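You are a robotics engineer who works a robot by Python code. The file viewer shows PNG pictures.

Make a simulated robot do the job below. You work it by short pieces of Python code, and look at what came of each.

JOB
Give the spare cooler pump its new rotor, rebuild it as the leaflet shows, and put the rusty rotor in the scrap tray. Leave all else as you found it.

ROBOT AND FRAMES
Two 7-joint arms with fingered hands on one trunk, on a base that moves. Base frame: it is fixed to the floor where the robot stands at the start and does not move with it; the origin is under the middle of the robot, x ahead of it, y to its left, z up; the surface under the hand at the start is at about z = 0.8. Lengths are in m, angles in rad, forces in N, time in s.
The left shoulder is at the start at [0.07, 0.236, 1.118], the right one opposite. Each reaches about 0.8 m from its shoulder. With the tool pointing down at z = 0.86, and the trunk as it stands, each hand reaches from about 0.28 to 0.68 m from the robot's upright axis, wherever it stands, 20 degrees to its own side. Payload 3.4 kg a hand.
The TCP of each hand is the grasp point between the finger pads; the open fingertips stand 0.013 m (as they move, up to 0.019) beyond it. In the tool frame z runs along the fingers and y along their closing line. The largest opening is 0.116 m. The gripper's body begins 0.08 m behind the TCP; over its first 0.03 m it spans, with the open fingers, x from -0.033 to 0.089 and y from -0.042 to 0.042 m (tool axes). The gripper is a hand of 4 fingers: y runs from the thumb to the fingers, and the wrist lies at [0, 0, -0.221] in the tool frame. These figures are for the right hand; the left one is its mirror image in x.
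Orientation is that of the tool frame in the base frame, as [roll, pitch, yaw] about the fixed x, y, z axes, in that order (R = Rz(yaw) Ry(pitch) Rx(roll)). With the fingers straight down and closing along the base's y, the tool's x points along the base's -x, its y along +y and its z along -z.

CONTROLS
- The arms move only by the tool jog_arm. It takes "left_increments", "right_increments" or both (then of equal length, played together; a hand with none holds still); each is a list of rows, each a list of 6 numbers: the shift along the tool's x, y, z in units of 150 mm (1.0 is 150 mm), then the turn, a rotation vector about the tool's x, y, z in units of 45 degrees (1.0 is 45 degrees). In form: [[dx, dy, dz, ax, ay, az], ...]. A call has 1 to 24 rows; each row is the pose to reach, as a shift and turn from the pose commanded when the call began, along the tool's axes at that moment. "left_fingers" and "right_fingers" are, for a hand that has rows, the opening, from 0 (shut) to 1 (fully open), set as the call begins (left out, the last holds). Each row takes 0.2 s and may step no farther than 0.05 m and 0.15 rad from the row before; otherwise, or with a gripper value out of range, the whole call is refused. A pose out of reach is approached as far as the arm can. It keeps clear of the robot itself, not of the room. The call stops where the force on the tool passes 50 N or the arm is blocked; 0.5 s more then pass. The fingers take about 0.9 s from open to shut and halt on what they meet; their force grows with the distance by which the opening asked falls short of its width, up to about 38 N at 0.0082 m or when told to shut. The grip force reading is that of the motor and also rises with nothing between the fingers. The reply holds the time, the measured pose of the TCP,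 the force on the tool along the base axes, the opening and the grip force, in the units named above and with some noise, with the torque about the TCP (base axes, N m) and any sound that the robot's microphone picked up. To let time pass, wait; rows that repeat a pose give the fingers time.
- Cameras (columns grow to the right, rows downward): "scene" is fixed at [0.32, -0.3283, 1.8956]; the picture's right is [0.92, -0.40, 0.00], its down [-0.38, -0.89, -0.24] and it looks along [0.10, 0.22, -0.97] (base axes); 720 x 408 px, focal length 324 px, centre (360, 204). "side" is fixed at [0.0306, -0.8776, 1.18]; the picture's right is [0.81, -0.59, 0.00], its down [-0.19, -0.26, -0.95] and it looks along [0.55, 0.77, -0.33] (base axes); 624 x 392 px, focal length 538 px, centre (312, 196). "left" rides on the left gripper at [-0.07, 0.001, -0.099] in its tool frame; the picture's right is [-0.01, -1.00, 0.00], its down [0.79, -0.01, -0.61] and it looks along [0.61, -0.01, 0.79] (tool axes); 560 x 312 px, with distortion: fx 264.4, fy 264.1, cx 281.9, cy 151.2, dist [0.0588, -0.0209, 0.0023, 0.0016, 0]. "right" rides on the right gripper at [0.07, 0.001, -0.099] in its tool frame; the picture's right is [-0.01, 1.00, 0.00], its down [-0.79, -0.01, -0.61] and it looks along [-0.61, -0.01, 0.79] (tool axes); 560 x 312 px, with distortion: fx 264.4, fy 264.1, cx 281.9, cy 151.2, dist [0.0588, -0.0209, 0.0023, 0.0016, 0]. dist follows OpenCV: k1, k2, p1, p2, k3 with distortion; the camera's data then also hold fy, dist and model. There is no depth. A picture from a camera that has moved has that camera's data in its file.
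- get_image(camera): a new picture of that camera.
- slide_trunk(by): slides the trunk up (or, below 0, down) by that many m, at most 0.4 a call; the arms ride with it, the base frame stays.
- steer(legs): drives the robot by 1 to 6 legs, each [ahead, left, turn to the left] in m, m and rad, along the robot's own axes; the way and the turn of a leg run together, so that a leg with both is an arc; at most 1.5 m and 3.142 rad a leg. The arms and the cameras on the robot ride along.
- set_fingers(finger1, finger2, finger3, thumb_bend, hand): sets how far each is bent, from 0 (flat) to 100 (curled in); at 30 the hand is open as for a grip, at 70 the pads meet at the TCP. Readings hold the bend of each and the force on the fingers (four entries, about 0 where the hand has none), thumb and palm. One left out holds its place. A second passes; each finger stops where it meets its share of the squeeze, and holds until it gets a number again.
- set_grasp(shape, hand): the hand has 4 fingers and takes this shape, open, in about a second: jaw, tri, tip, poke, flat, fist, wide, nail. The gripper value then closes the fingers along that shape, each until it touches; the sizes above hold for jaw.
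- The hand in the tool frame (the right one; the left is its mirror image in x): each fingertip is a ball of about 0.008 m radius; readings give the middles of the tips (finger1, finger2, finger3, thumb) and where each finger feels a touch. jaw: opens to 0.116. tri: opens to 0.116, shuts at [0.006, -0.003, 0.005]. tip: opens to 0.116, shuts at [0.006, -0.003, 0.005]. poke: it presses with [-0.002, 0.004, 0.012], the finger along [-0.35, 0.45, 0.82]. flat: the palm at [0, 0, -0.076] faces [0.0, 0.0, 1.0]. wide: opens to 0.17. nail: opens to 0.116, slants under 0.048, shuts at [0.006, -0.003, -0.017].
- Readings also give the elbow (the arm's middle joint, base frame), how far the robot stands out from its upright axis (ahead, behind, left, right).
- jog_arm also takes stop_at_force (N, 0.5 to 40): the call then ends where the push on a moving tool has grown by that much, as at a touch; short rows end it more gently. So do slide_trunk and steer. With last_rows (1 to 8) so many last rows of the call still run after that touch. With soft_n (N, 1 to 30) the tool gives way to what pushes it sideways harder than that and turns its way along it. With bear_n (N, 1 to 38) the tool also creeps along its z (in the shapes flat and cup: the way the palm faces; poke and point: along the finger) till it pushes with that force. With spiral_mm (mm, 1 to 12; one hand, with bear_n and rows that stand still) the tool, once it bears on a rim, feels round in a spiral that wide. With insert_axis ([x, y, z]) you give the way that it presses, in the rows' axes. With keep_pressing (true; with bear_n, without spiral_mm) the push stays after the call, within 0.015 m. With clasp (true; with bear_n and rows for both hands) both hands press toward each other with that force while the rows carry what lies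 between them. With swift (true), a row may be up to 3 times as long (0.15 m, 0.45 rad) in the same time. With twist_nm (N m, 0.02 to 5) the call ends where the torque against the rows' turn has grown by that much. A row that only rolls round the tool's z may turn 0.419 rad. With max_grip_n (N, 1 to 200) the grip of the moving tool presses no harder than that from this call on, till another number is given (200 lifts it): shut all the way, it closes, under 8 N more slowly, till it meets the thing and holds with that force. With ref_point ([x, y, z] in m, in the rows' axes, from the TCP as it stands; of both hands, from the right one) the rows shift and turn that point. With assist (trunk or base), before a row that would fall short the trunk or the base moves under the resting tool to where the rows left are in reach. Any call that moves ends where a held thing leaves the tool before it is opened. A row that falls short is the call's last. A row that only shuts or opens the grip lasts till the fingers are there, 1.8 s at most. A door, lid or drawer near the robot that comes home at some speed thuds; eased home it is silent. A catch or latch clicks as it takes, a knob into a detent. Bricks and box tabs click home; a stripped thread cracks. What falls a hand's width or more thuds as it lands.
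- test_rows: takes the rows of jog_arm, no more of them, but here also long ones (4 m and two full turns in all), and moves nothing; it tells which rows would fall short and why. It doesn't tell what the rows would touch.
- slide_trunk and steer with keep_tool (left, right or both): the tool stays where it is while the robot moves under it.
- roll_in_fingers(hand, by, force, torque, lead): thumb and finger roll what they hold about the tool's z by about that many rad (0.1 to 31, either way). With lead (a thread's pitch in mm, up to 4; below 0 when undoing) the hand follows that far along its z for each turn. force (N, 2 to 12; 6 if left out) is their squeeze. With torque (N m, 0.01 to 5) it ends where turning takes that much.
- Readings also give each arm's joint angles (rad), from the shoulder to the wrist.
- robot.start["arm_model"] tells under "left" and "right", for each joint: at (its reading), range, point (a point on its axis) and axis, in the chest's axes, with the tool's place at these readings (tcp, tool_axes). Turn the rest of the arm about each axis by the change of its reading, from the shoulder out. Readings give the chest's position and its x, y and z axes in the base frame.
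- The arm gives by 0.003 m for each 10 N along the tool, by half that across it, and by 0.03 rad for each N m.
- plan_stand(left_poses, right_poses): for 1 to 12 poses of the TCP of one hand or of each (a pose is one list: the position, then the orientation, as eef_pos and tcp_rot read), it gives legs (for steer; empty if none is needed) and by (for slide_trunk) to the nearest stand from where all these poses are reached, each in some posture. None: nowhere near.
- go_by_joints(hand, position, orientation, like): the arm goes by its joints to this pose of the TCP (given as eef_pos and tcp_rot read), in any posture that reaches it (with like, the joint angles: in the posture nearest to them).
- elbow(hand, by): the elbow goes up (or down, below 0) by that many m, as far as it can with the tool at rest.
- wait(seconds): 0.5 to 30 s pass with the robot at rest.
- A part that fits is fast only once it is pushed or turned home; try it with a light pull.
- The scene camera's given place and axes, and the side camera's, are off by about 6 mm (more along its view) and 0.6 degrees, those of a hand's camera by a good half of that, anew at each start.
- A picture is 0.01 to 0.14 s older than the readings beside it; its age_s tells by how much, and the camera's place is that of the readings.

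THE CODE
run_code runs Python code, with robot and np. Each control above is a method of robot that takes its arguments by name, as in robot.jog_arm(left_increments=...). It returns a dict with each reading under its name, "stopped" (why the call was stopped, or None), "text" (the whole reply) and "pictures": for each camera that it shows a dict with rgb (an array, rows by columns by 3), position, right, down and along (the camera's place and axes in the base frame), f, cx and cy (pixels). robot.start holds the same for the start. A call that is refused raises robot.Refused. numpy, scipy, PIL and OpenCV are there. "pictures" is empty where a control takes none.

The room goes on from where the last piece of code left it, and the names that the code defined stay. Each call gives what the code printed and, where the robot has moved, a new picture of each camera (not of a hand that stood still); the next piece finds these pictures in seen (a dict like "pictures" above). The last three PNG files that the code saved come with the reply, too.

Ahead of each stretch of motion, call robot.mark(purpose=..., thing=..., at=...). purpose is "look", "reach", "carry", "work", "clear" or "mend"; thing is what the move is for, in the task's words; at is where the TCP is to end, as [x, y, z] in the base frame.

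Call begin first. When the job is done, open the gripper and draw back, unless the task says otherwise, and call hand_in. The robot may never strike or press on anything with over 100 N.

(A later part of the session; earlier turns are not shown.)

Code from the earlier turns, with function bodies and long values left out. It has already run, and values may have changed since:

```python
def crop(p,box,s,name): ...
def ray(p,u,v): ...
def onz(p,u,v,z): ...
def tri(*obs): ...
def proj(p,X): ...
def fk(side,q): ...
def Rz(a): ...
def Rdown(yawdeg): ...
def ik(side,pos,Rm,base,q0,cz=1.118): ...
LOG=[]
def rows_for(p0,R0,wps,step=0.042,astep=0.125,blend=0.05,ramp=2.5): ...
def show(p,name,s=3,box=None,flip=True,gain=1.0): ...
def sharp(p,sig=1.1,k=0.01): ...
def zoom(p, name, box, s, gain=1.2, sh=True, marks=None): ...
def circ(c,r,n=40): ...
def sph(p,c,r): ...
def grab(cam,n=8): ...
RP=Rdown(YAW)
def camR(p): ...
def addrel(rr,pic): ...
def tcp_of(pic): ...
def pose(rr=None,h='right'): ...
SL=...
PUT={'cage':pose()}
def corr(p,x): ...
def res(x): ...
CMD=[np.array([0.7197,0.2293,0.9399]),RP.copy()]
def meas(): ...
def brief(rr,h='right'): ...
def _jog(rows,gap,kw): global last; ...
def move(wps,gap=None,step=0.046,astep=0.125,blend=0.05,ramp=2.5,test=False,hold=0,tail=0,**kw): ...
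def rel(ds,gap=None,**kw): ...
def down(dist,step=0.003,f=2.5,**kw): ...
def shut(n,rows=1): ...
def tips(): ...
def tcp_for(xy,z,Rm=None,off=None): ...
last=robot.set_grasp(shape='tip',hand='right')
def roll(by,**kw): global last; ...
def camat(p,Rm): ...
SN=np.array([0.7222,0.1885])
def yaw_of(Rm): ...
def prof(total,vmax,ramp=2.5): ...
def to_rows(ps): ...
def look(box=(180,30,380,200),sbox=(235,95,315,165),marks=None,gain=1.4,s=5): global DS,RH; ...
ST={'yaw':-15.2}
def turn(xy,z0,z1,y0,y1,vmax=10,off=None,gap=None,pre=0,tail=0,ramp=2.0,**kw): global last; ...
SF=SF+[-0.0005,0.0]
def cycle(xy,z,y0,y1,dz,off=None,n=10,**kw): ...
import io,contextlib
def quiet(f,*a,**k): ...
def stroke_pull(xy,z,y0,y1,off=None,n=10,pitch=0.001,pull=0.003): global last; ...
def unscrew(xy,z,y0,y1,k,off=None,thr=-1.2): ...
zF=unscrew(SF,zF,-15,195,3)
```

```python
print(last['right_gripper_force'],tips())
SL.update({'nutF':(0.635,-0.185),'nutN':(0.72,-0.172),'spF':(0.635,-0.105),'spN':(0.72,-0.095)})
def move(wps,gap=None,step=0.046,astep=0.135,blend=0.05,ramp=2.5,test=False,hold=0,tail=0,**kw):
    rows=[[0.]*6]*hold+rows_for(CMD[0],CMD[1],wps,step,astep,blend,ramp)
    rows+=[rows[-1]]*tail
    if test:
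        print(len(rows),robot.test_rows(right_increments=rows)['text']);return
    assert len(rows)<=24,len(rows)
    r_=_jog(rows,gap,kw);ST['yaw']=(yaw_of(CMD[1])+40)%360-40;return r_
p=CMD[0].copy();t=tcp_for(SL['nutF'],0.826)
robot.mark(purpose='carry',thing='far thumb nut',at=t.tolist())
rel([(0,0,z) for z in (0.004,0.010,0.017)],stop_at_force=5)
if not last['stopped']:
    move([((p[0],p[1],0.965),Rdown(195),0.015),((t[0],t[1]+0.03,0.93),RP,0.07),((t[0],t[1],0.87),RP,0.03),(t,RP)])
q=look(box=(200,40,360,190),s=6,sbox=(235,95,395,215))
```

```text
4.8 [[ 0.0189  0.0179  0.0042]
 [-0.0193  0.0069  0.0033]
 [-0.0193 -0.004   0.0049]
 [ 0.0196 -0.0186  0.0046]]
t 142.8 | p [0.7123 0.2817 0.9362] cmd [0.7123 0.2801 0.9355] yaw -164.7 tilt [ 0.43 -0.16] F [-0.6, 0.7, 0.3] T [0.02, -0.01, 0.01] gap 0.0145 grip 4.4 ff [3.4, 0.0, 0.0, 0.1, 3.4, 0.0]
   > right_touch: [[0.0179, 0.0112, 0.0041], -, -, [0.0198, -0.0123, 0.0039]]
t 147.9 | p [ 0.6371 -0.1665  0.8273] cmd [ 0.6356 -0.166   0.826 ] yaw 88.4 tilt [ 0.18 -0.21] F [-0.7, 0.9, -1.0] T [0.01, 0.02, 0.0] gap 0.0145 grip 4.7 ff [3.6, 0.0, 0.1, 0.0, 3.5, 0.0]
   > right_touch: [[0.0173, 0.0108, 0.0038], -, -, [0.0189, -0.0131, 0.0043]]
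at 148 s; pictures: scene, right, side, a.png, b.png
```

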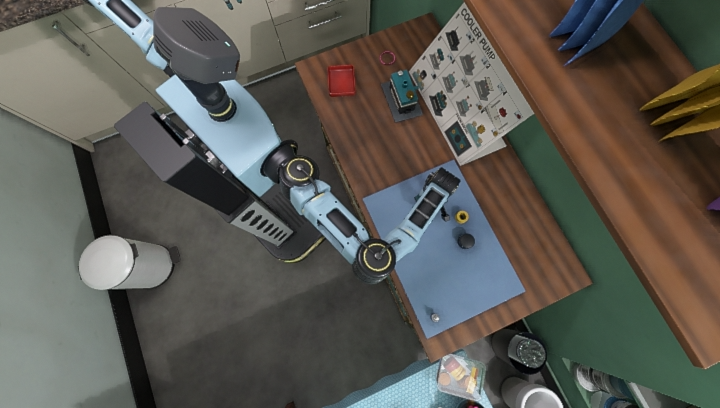

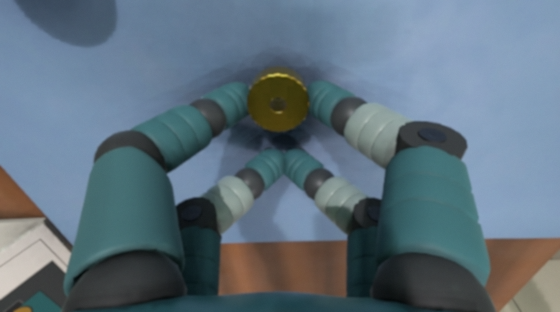

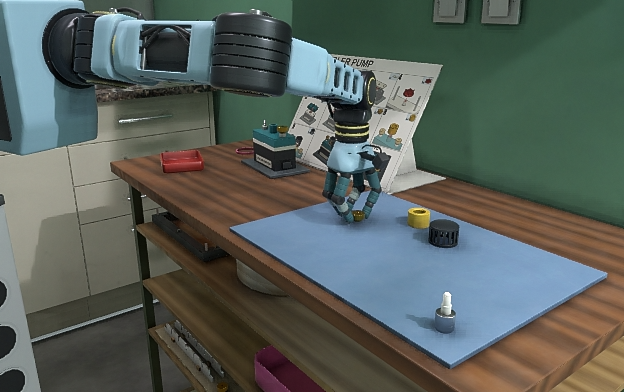

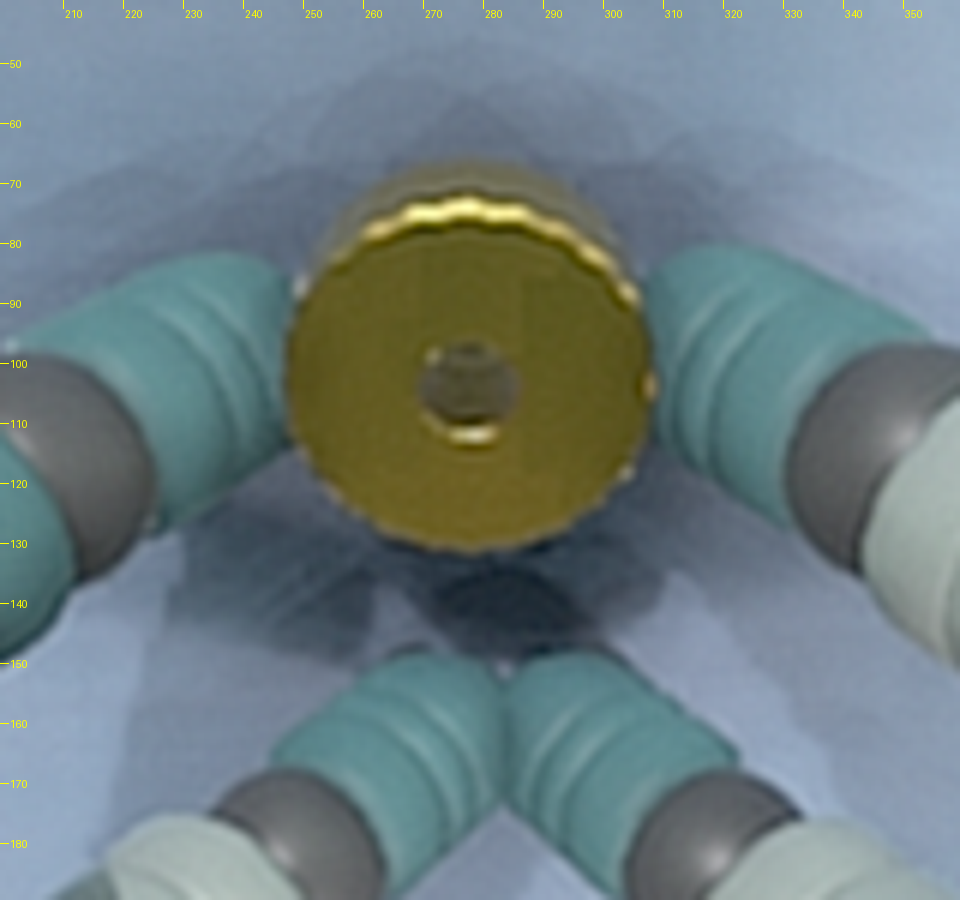

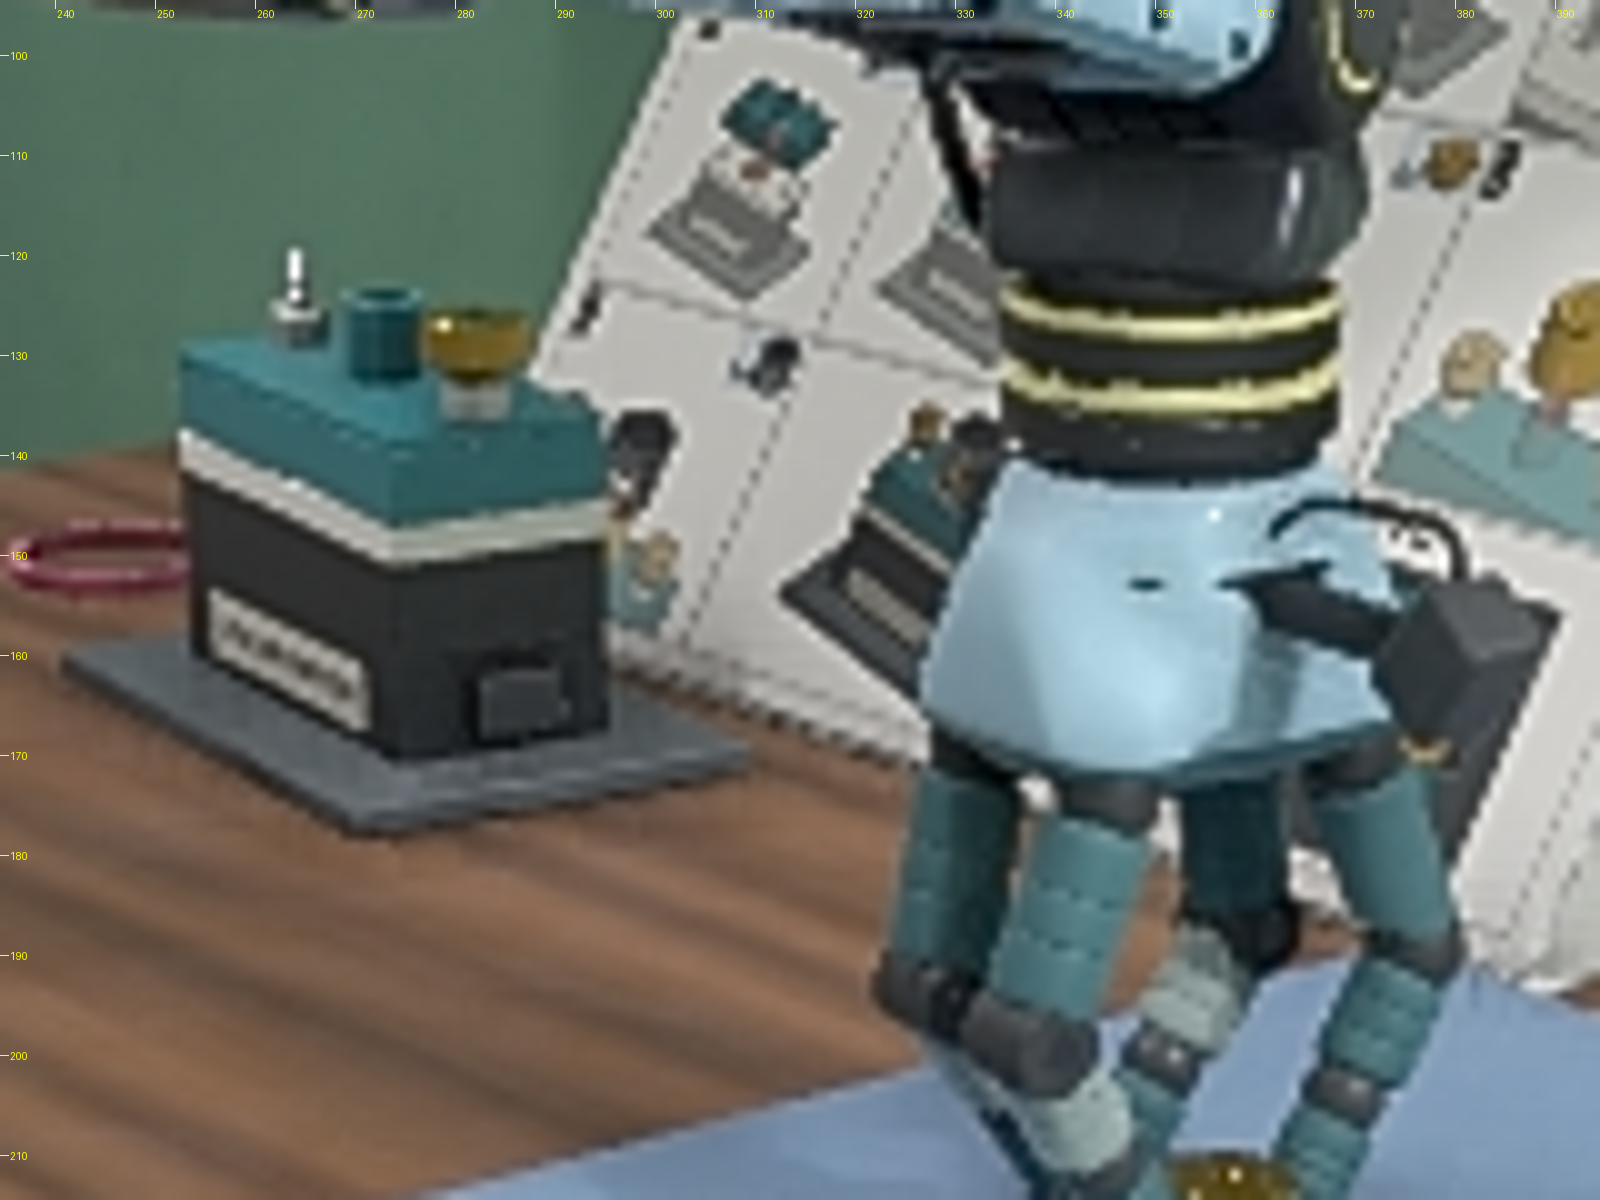

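```python
down(0.012,0.002,1.8)
PUT['nutF']=(CMD[0].copy(),tips());PIC={'nutF':grab('right',3)}
OFF2=np.array([-0.019,0,0])
p=CMD[0].copy();t=tcp_for(SN,0.934,Rdown(-10),OFF2)
robot.mark(purpose='reach',thing='near thumb nut',at=t.tolist())
move([((p[0],p[1],0.88),RP,0.035),((t[0],t[1]-0.04,0.97),Rdown(-5),0.04),(t,Rdown(-10))],gap=0.038,hold=1)
print(last['right_joint angles'])
q=look(box=(180,60,420,220),s=5,marks=[circ(np.r_[SN,0.913],0.013),circ(np.r_[SF,0.912],0.0025)])
```

```text
t 149.3 | p [ 0.6379 -0.165   0.8229] cmd [ 0.6356 -0.166   0.8229] yaw 88.4 tilt [ 0.17 -0.21] F [0.5, 0.9, -1.6] T [0.01, -0.02, -0.03] gap 0.0137 grip 5.8 ff [4.4, 0.0, 0.0, 0.0, 4.5, 0.0]
   > right_touch: [[0.0178, 0.0107, 0.0039], -, -, [0.0188, -0.0126, 0.0042]]
   > stopped in row 5 (right hand): the force on the tool changed by as much as was asked; the commanded pose now lies on the row's line, as far along as the tool got
t 155.1 | p [0.703  0.1925 0.9324] cmd [0.7035 0.1918 0.934 ] yaw -9.5 tilt [ 0.04 -0.09] F [0.4, 0.7, -0.3] T [0.02, -0.02, 0.01] gap 0.0392 grip 0.1 ff [0.1, 0.0, 0.0, 0.0, 0.0, 0.0]
[1.506, 0.63, -1.37, 1.398, -1.655, 1.721, 2.876]
at 155 s; pictures: scene, right, side, a.png, b.png
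```

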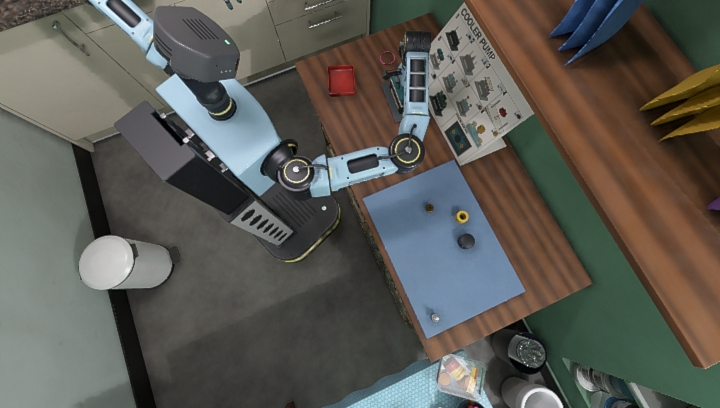

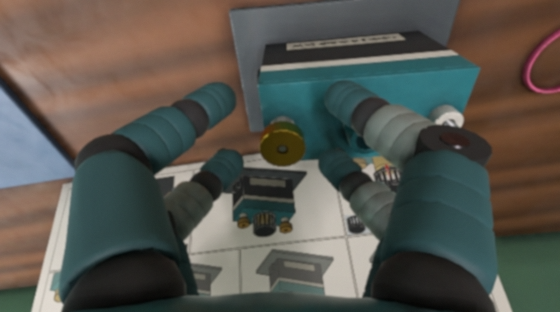

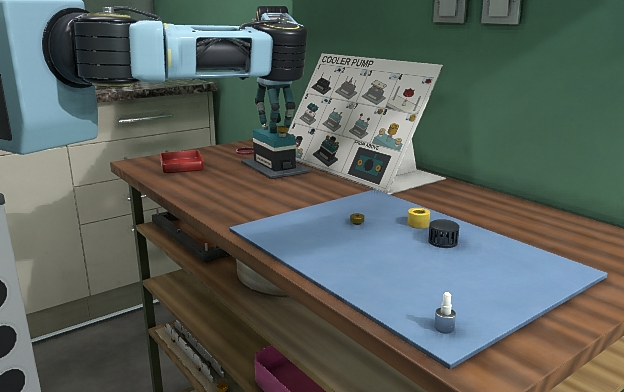

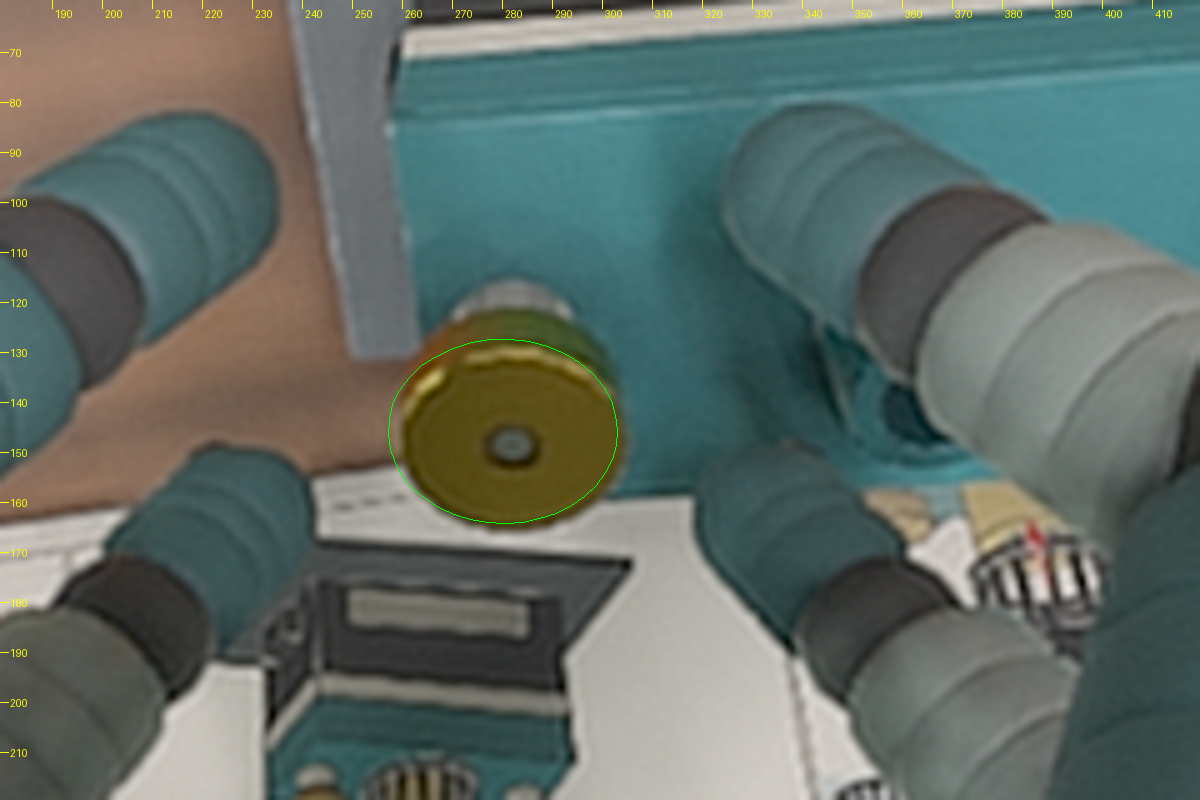

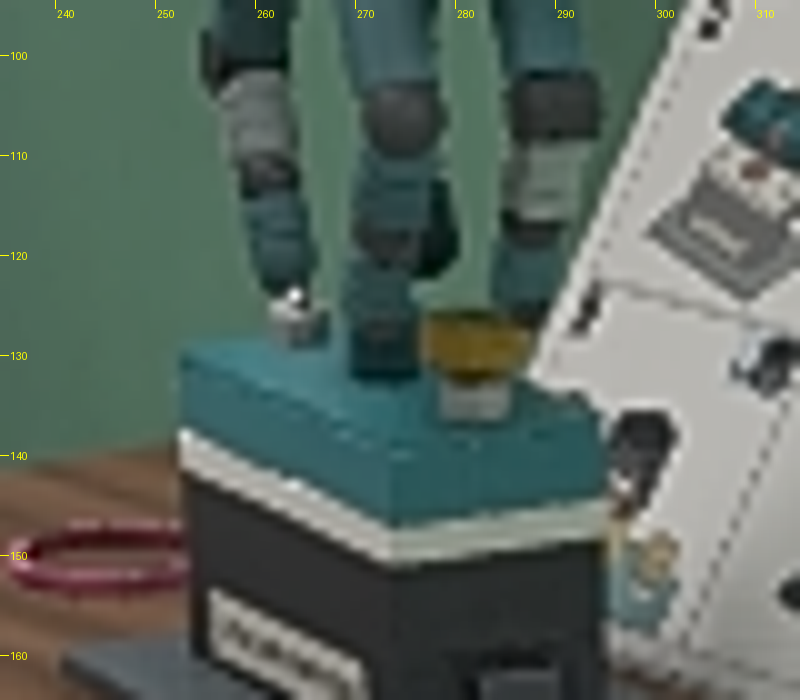

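```python
SN=SN+(CMD[1]@np.array([0,0.0009,0]))[:2];print(SN)
t=tcp_for(SN,0.9125,Rdown(-10),OFF2)
move([(t,Rdown(-10))],step=0.012,ramp=1.5)
q=look(box=(180,60,420,220),s=5,marks=[circ(np.r_[SN,0.913],0.013),circ(np.r_[SN,0.913],0.0025)])
```

```text
[0.7224 0.1894]
t 156.0 | p [0.7042 0.1922 0.9113] cmd [0.7036 0.1927 0.9125] yaw -9.5 tilt [-0.05 -0.08] F [0.4, -0.3, -0.5] T [-0.04, -0.05, 0.0] gap 0.0392 grip 0.1 ff [0.0, 0.0, 0.1, 0.1, 0.1, 0.0]
at 156 s; pictures: scene, right, side, a.png, b.png
```

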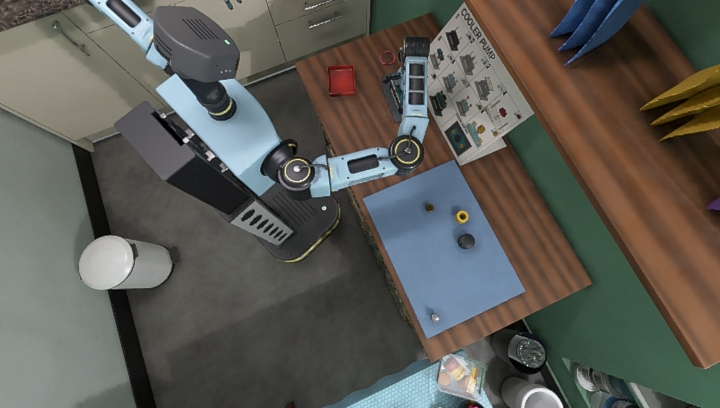

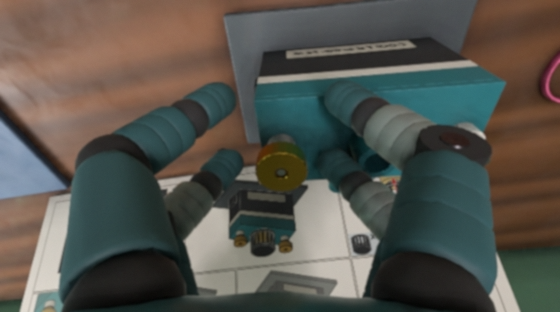

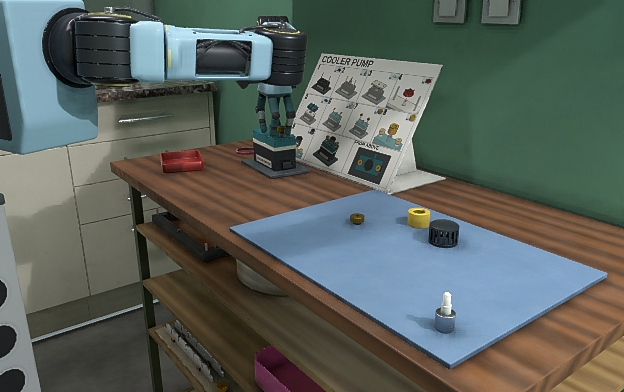

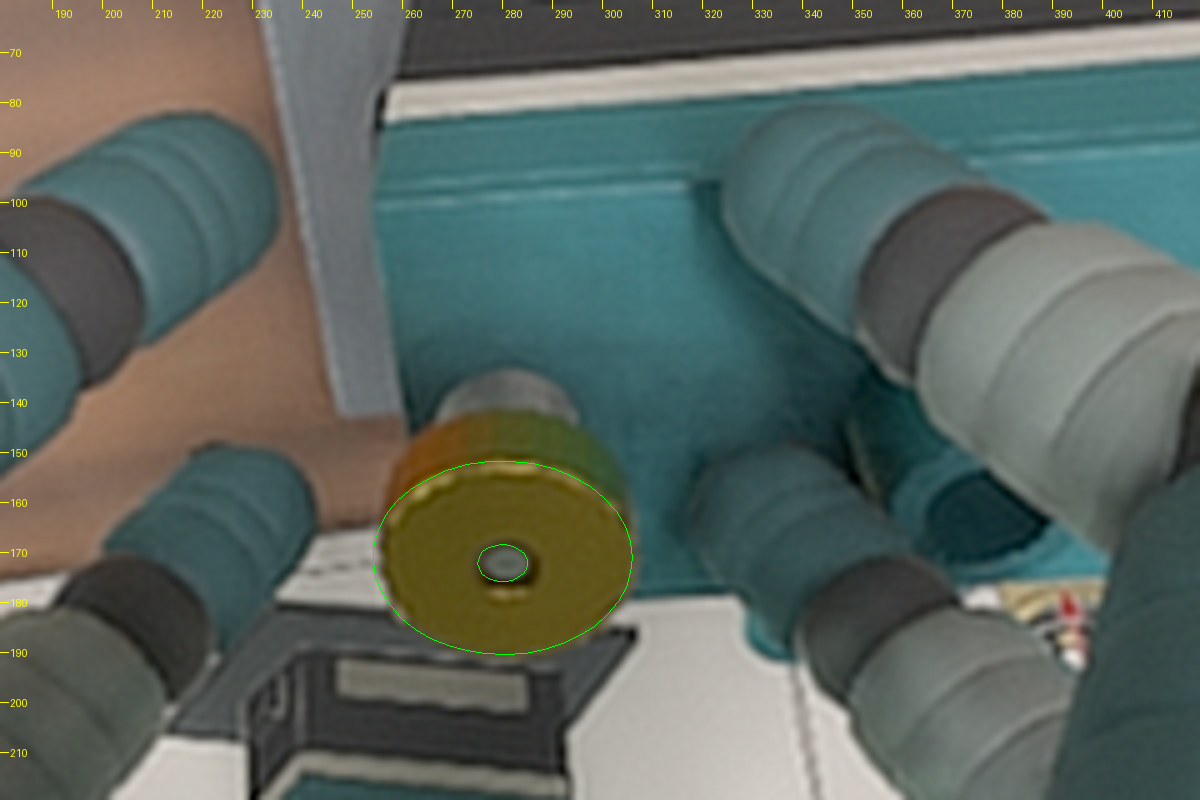

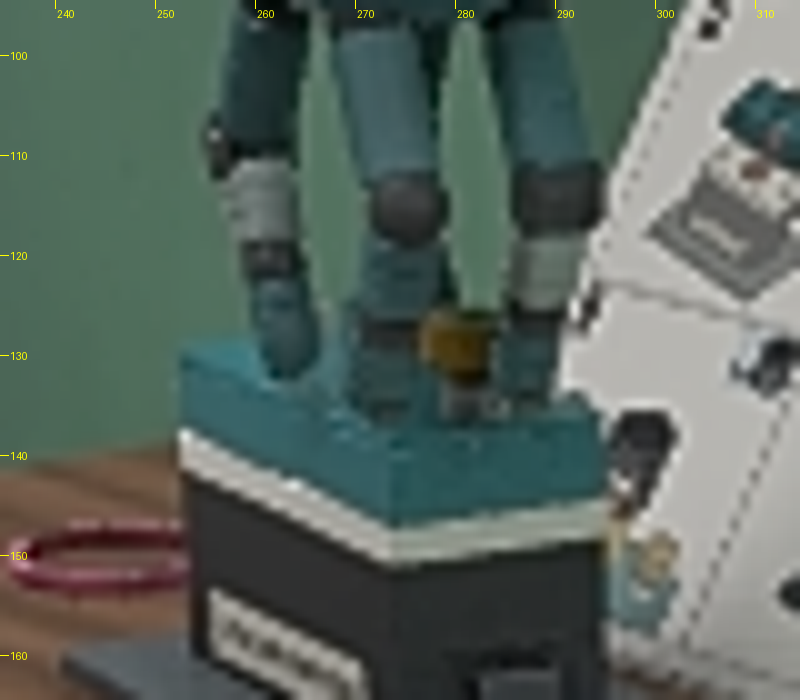

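```python
robot.mark(purpose='work',thing='near thumb nut',at=tcp_for(SN,0.9125,Rdown(30),OFF2).tolist())
turn(SN,0.9125,0.9126,-10,30,vmax=4,off=OFF2,gap=0,pre=1,max_grip_n=14,twist_nm=0.12);print(tips())
q=look(box=(180,60,420,220),s=5,marks=[circ(np.r_[SN,0.913],0.013),circ(np.r_[SN,0.913],0.0025)])
```

```text
t 164.1 | p [0.7073 0.1809 0.9103] cmd [0.7059 0.1799 0.9126] yaw 30.2 tilt [-0.11 -0.22] F [2.7, 0.6, -1.4] T [0.0, 0.0, -0.01] gap 0.0081 grip 14.0 ff [0.0, 11.8, 11.6, 0.1, 0.1, 0.0]
   > right_touch: [-, [-0.0167, 0.0135, 0.0037], [-0.02, -0.0122, 0.0043], -]
[[ 0.0193  0.0046  0.004 ]
 [-0.0192  0.0179  0.004 ]
 [-0.0189 -0.0173  0.0038]
 [ 0.0188 -0.0062  0.0032]]
at 164 s; pictures: scene, right, side, a.png, b.png
```

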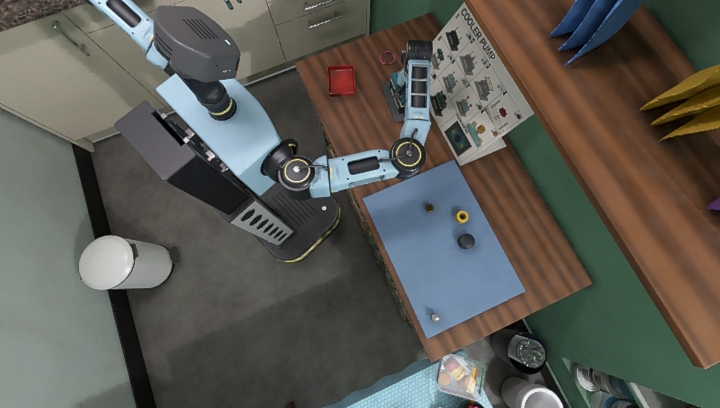

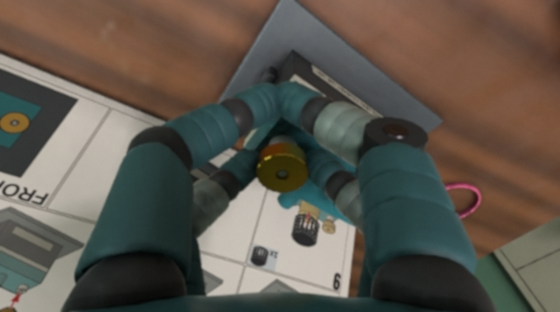

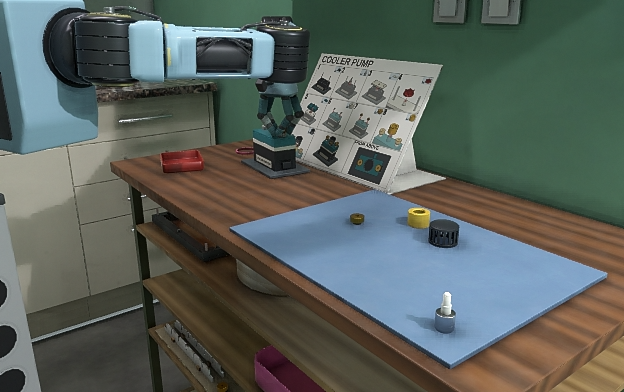

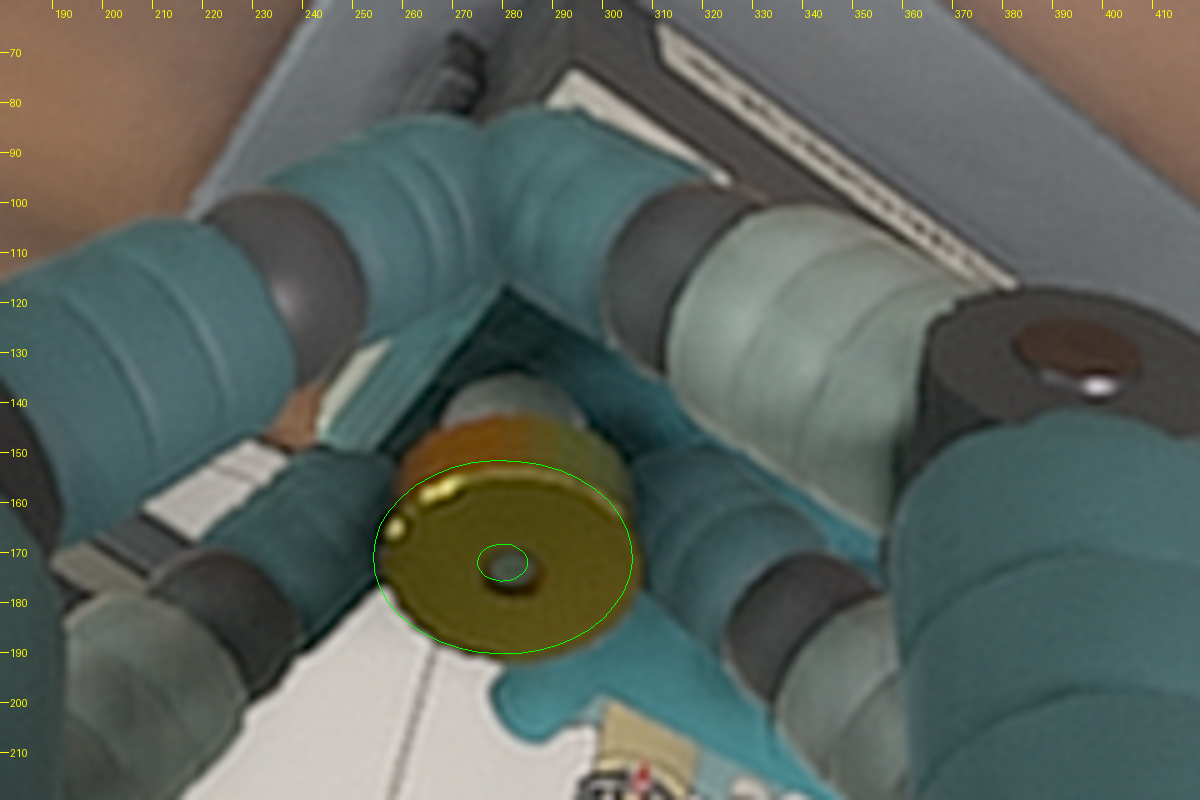

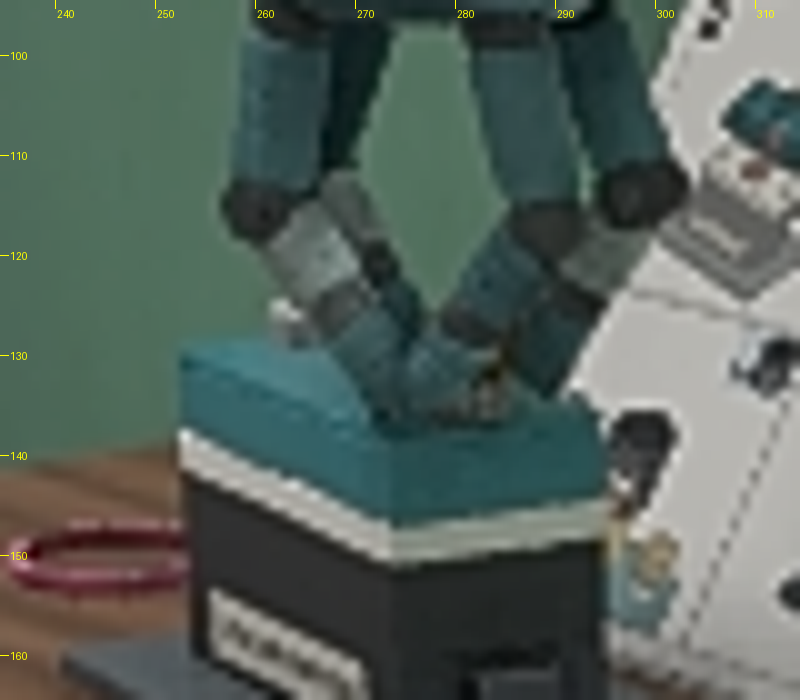

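```python
SN=SN+[0.0006,0.0001]
turn(SN,0.9128,0.9133,30,190,vmax=10.6,off=OFF2,tail=2)
z=0.9135
for i in range(3):
    quiet(turn,SN,CMD[0][2],z,ST['yaw'],-10,vmax=21,off=OFF2,gap=0.036,pre=1)
    if last['stopped']: print(last['stopped']);break
    turn(SN,z,z+0.0006,-10,190,vmax=10.6,off=OFF2,gap=0,pre=1,tail=2,max_grip_n=10);z+=0.0006
    F=last['right_mean force']
    if last['stopped'] or np.hypot(F[0],F[1])>4: break
q=look(box=(180,60,420,220),s=5,marks=[circ(np.r_[SN,0.915],0.013),circ(np.r_[SN,0.913],0.0025)])
```

```text
t 170.1 | p [0.7406 0.1948 0.9115] cmd [0.7417 0.1928 0.9133] yaw -169.5 tilt [-0.12 -0.36] F [-3.7, 2.3, -2.1] T [0.01, 0.01, -0.04] gap 0.008 grip 14.1 ff [0.0, 11.0, 13.0, 0.0, 0.1, 0.0]
   > right_mean force: [-3.8, 2.27, -1.92]
   > right_touch: [-, [-0.018, 0.0129, 0.0044], [-0.0199, -0.0126, 0.0046], -]
t 184.2 | p [0.7413 0.194  0.9129] cmd [0.7417 0.1928 0.9141] yaw -169.7 tilt [ 0.11 -0.32] F [-5.0, 1.8, -1.5] T [0.05, -0.01, -0.04] gap 0.0056 grip 10.0 ff [0.0, 8.1, 10.6, 0.1, 0.1, 0.1]
   > right_mean force: [-4.25, 0.58, 0.07]
   > right_touch: [-, [-0.0189, 0.0121, 0.0043], [-0.0182, -0.0122, 0.0039], -]
at 184 s; pictures: scene, right, side, a.png, b.png
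```

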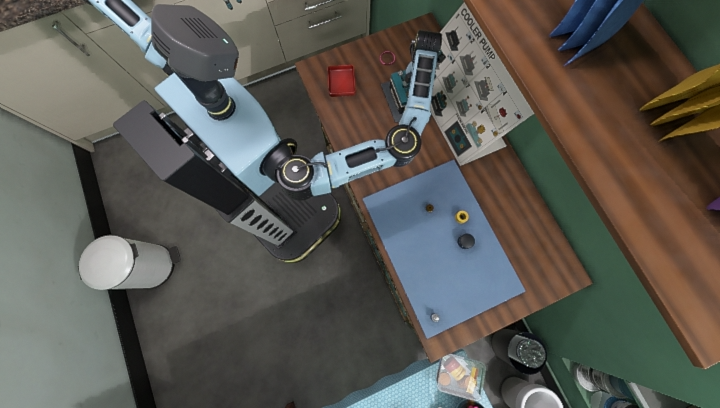

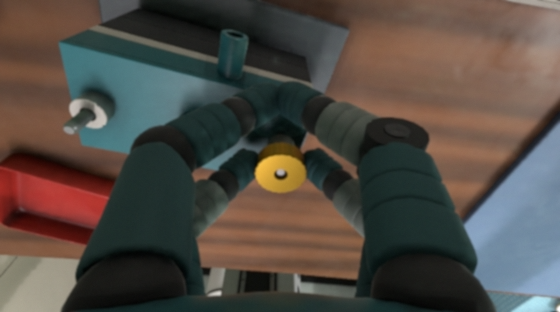

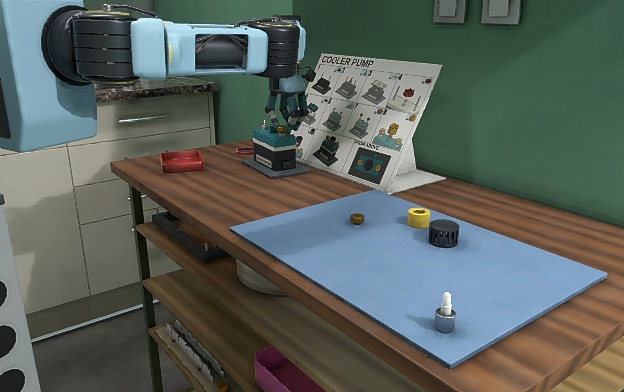

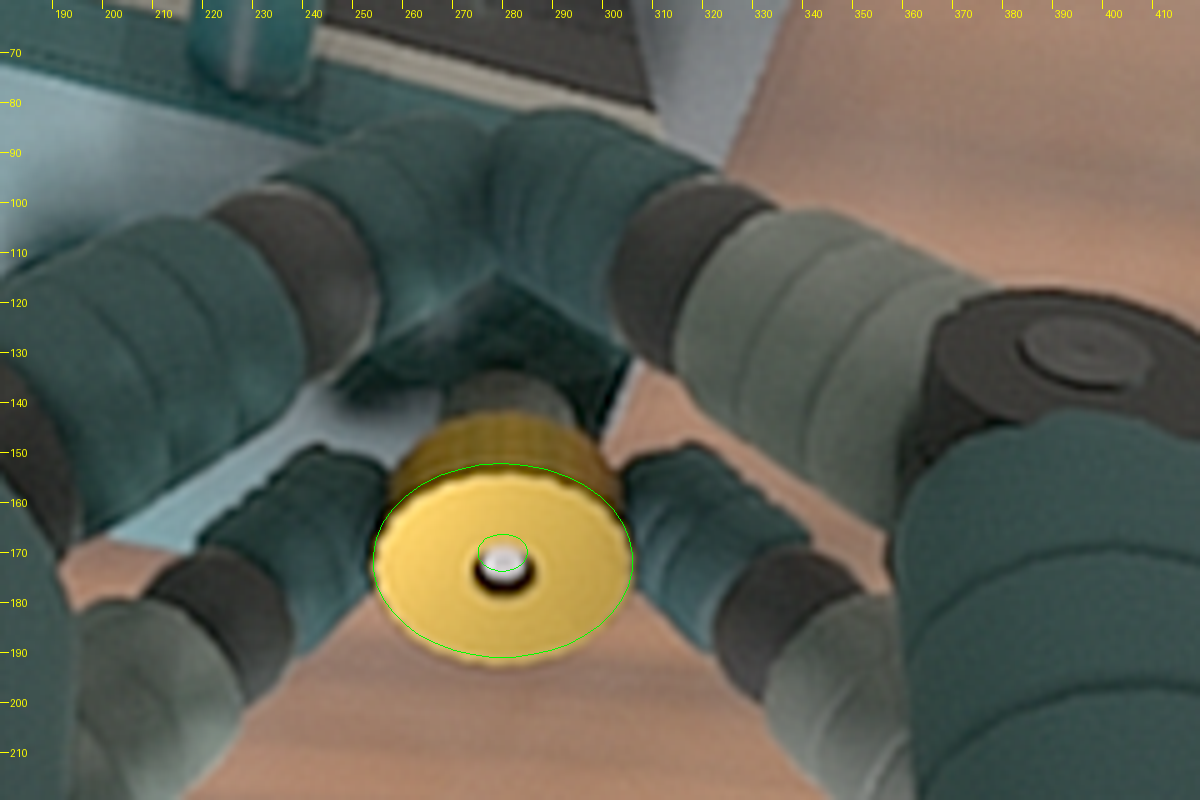

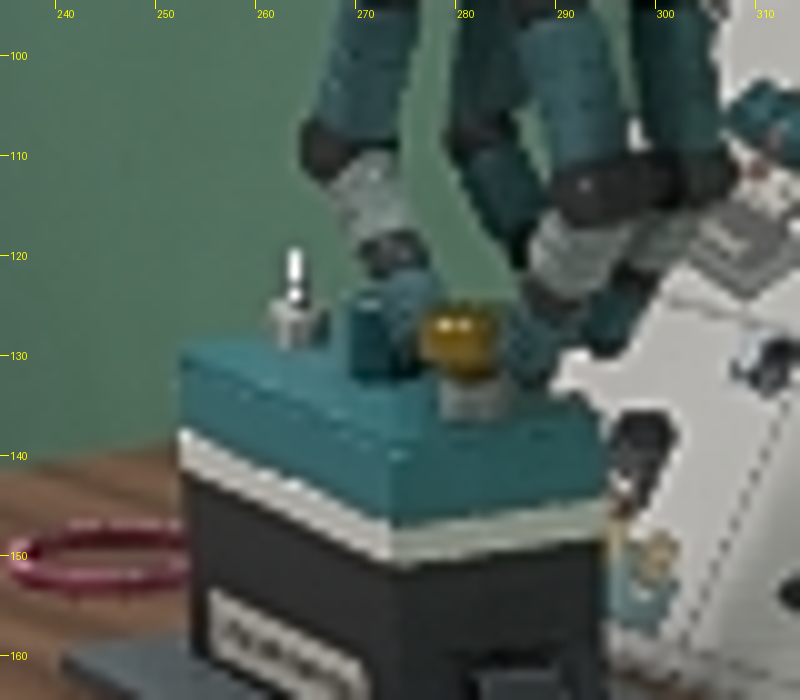

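```python
OFF2=np.array([-0.0198,0,0]);SN=SN+[-0.0004,0.0001]
for i in range(2):
    quiet(turn,SN,CMD[0][2],z,ST['yaw'],-10,vmax=21,off=OFF2,gap=0.036,pre=1)
    if last['stopped']: print(last['stopped']);break
    turn(SN,z,z+0.0006,-10,190,vmax=10.6,off=OFF2,gap=0,pre=1,tail=2,max_grip_n=10);z+=0.0006
    F=last['right_mean force']
    if last['stopped'] or np.hypot(F[0],F[1])>5: break
else:
    z=unscrew(SN,z,-10,190,3,off=OFF2)
q=look(box=(180,60,420,220),s=5,marks=[circ(np.r_[SN,0.915],0.013),circ(np.r_[SN,0.913],0.0025)])
```

```text
t 198.1 | p [0.7415 0.194  0.9129] cmd [0.7421 0.193  0.9147] yaw -169.6 tilt [ 0.12 -0.29] F [-1.2, 1.3, -1.1] T [0.02, -0.03, -0.07] gap 0.0075 grip 9.5 ff [0.0, 7.2, 9.4, 0.1, 0.1, 0.1]
   > right_mean force: [-1.34, 1.97, -0.36]
   > right_touch: [-, [-0.0183, 0.0123, 0.004], [-0.0177, -0.0121, 0.0048], -]
t 211.3 | p [0.7425 0.1928 0.9148] cmd [0.7421 0.193  0.9153] yaw -169.7 tilt [0.09 0.1 ] F [-1.3, 0.7, -0.6] T [-0.02, 0.01, -0.03] gap 0.0065 grip 10.0 ff [0.0, 7.7, 8.5, 0.0, 0.0, 0.0]
   > right_mean force: [-1.23, 0.08, -0.74]
   > right_touch: [-, [-0.0196, 0.0127, 0.0042], [-0.0203, -0.0124, 0.0038], -]
t 224.7 z 0.9159 F [-3.37, 0.77, -3.56] [-4.6, 0.8, -4.0] meas [0.7418 0.194  0.9143] ff [0.0, 8.3, 9.8, 0.0, 0.1, 0.0] []
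t 238.9 z 0.9164 F [-1.87, 1.2, -1.45] [-2.0, 0.2, -1.0] meas [0.7418 0.1935 0.9184] ff [0.1, 7.5, 8.8, 0.1, 0.0, 0.1] []
t 249.1 z 0.9170 F [-1.03, 0.05, -0.75] [-0.2, 0.0, -0.4] meas [0.7426 0.193  0.9183] ff [0.0, 8.2, 8.3, 0.0, 0.1, 0.0] []
at 249 s; pictures: scene, right, side, a.png, b.png
```

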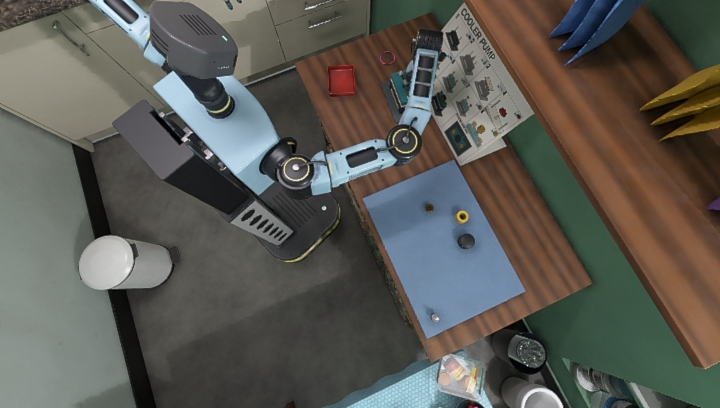

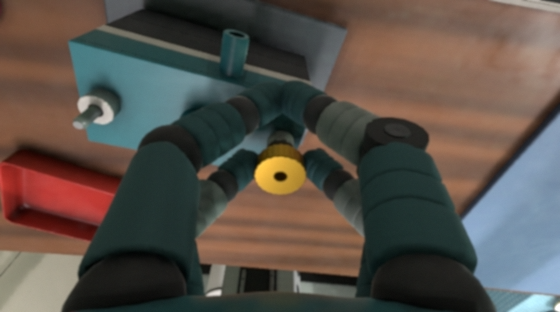

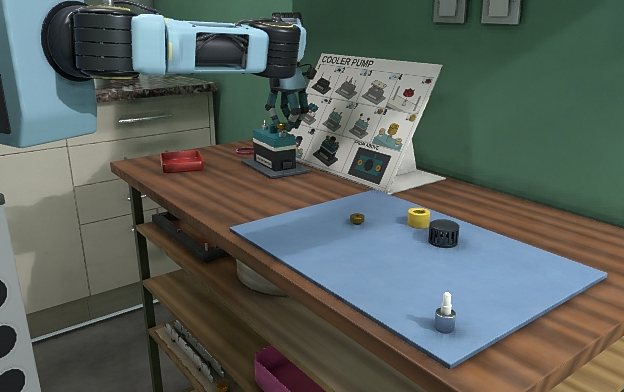

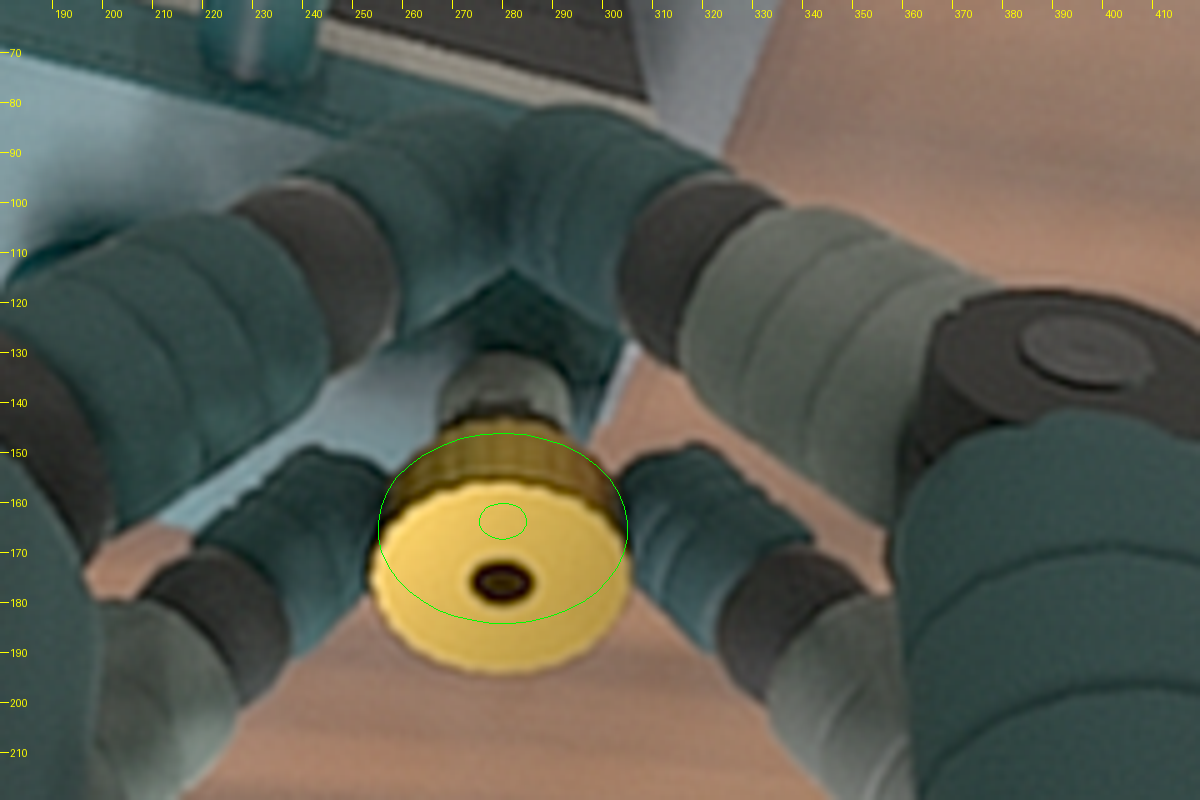

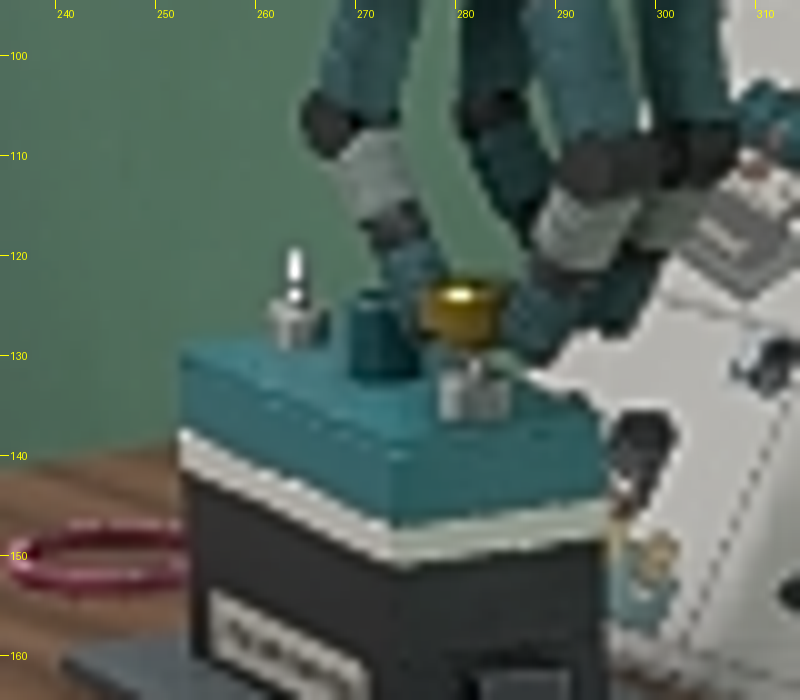

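```python
p=CMD[0].copy();t=tcp_for(SL['nutN'],0.826,RP,OFF2)
robot.mark(purpose='carry',thing='near thumb nut',at=t.tolist())
rel([(0,0,z) for z in (0.004,0.010,0.015)],stop_at_force=5)
if not last['stopped']:
    move([((p[0],p[1],0.96),Rdown(190),0.015),((t[0],t[1]+0.03,0.92),RP,0.06),((t[0],t[1],0.87),RP,0.03),(t,RP)])
    down(0.012,0.002,1.8)
    PUT['nutN']=(CMD[0].copy(),tips());PIC['nutN']=grab('right',3)
q=look(box=(200,100,360,220),s=6,sbox=(360,170,470,250))
```

```text
t 250.4 | p [0.7427 0.1939 0.9339] cmd [0.7421 0.193  0.935 ] yaw -169.7 tilt [ 0.05 -0.29] F [-0.6, 0.3, -0.7] T [0.0, -0.03, -0.01] gap 0.0031 grip 10.0 ff [0.0, 8.2, 8.2, 0.1, 0.0, 0.1]
   > right_touch: [-, [-0.0181, 0.0126, 0.0041], [-0.02, -0.0127, 0.0042], -]
t 255.3 | p [ 0.7223 -0.1908  0.8257] cmd [ 0.7194 -0.1918  0.826 ] yaw 88.7 tilt [ 0.07 -0.05] F [-0.2, -0.8, -0.8] T [-0.03, -0.04, 0.03] gap 0.003 grip 10.0 ff [0.1, 8.1, 8.1, 0.0, 0.0, 0.0]
   > right_touch: [-, [-0.0182, 0.0116, 0.0047], [-0.0189, -0.0131, 0.0046], -]
t 256.5 | p [ 0.7207 -0.1908  0.8224] cmd [ 0.7194 -0.1918  0.8224] yaw 88.6 tilt [ 0.08 -0.08] F [0.1, -0.1, -0.4] T [0.01, 0.03, 0.02] gap 0.003 grip 9.9 ff [0.0, 8.1, 8.1, 0.0, 0.0, 0.0]
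   > right_touch: [-, [-0.0176, 0.0122, 0.0039], [-0.0183, -0.0133, 0.004], -]
   > stopped in row 4 (right hand): the force on the tool changed by as much as was asked; the commanded pose now lies on the row's line, as far along as the tool got
at 257 s; pictures: scene, right, side, a.png, b.png
```

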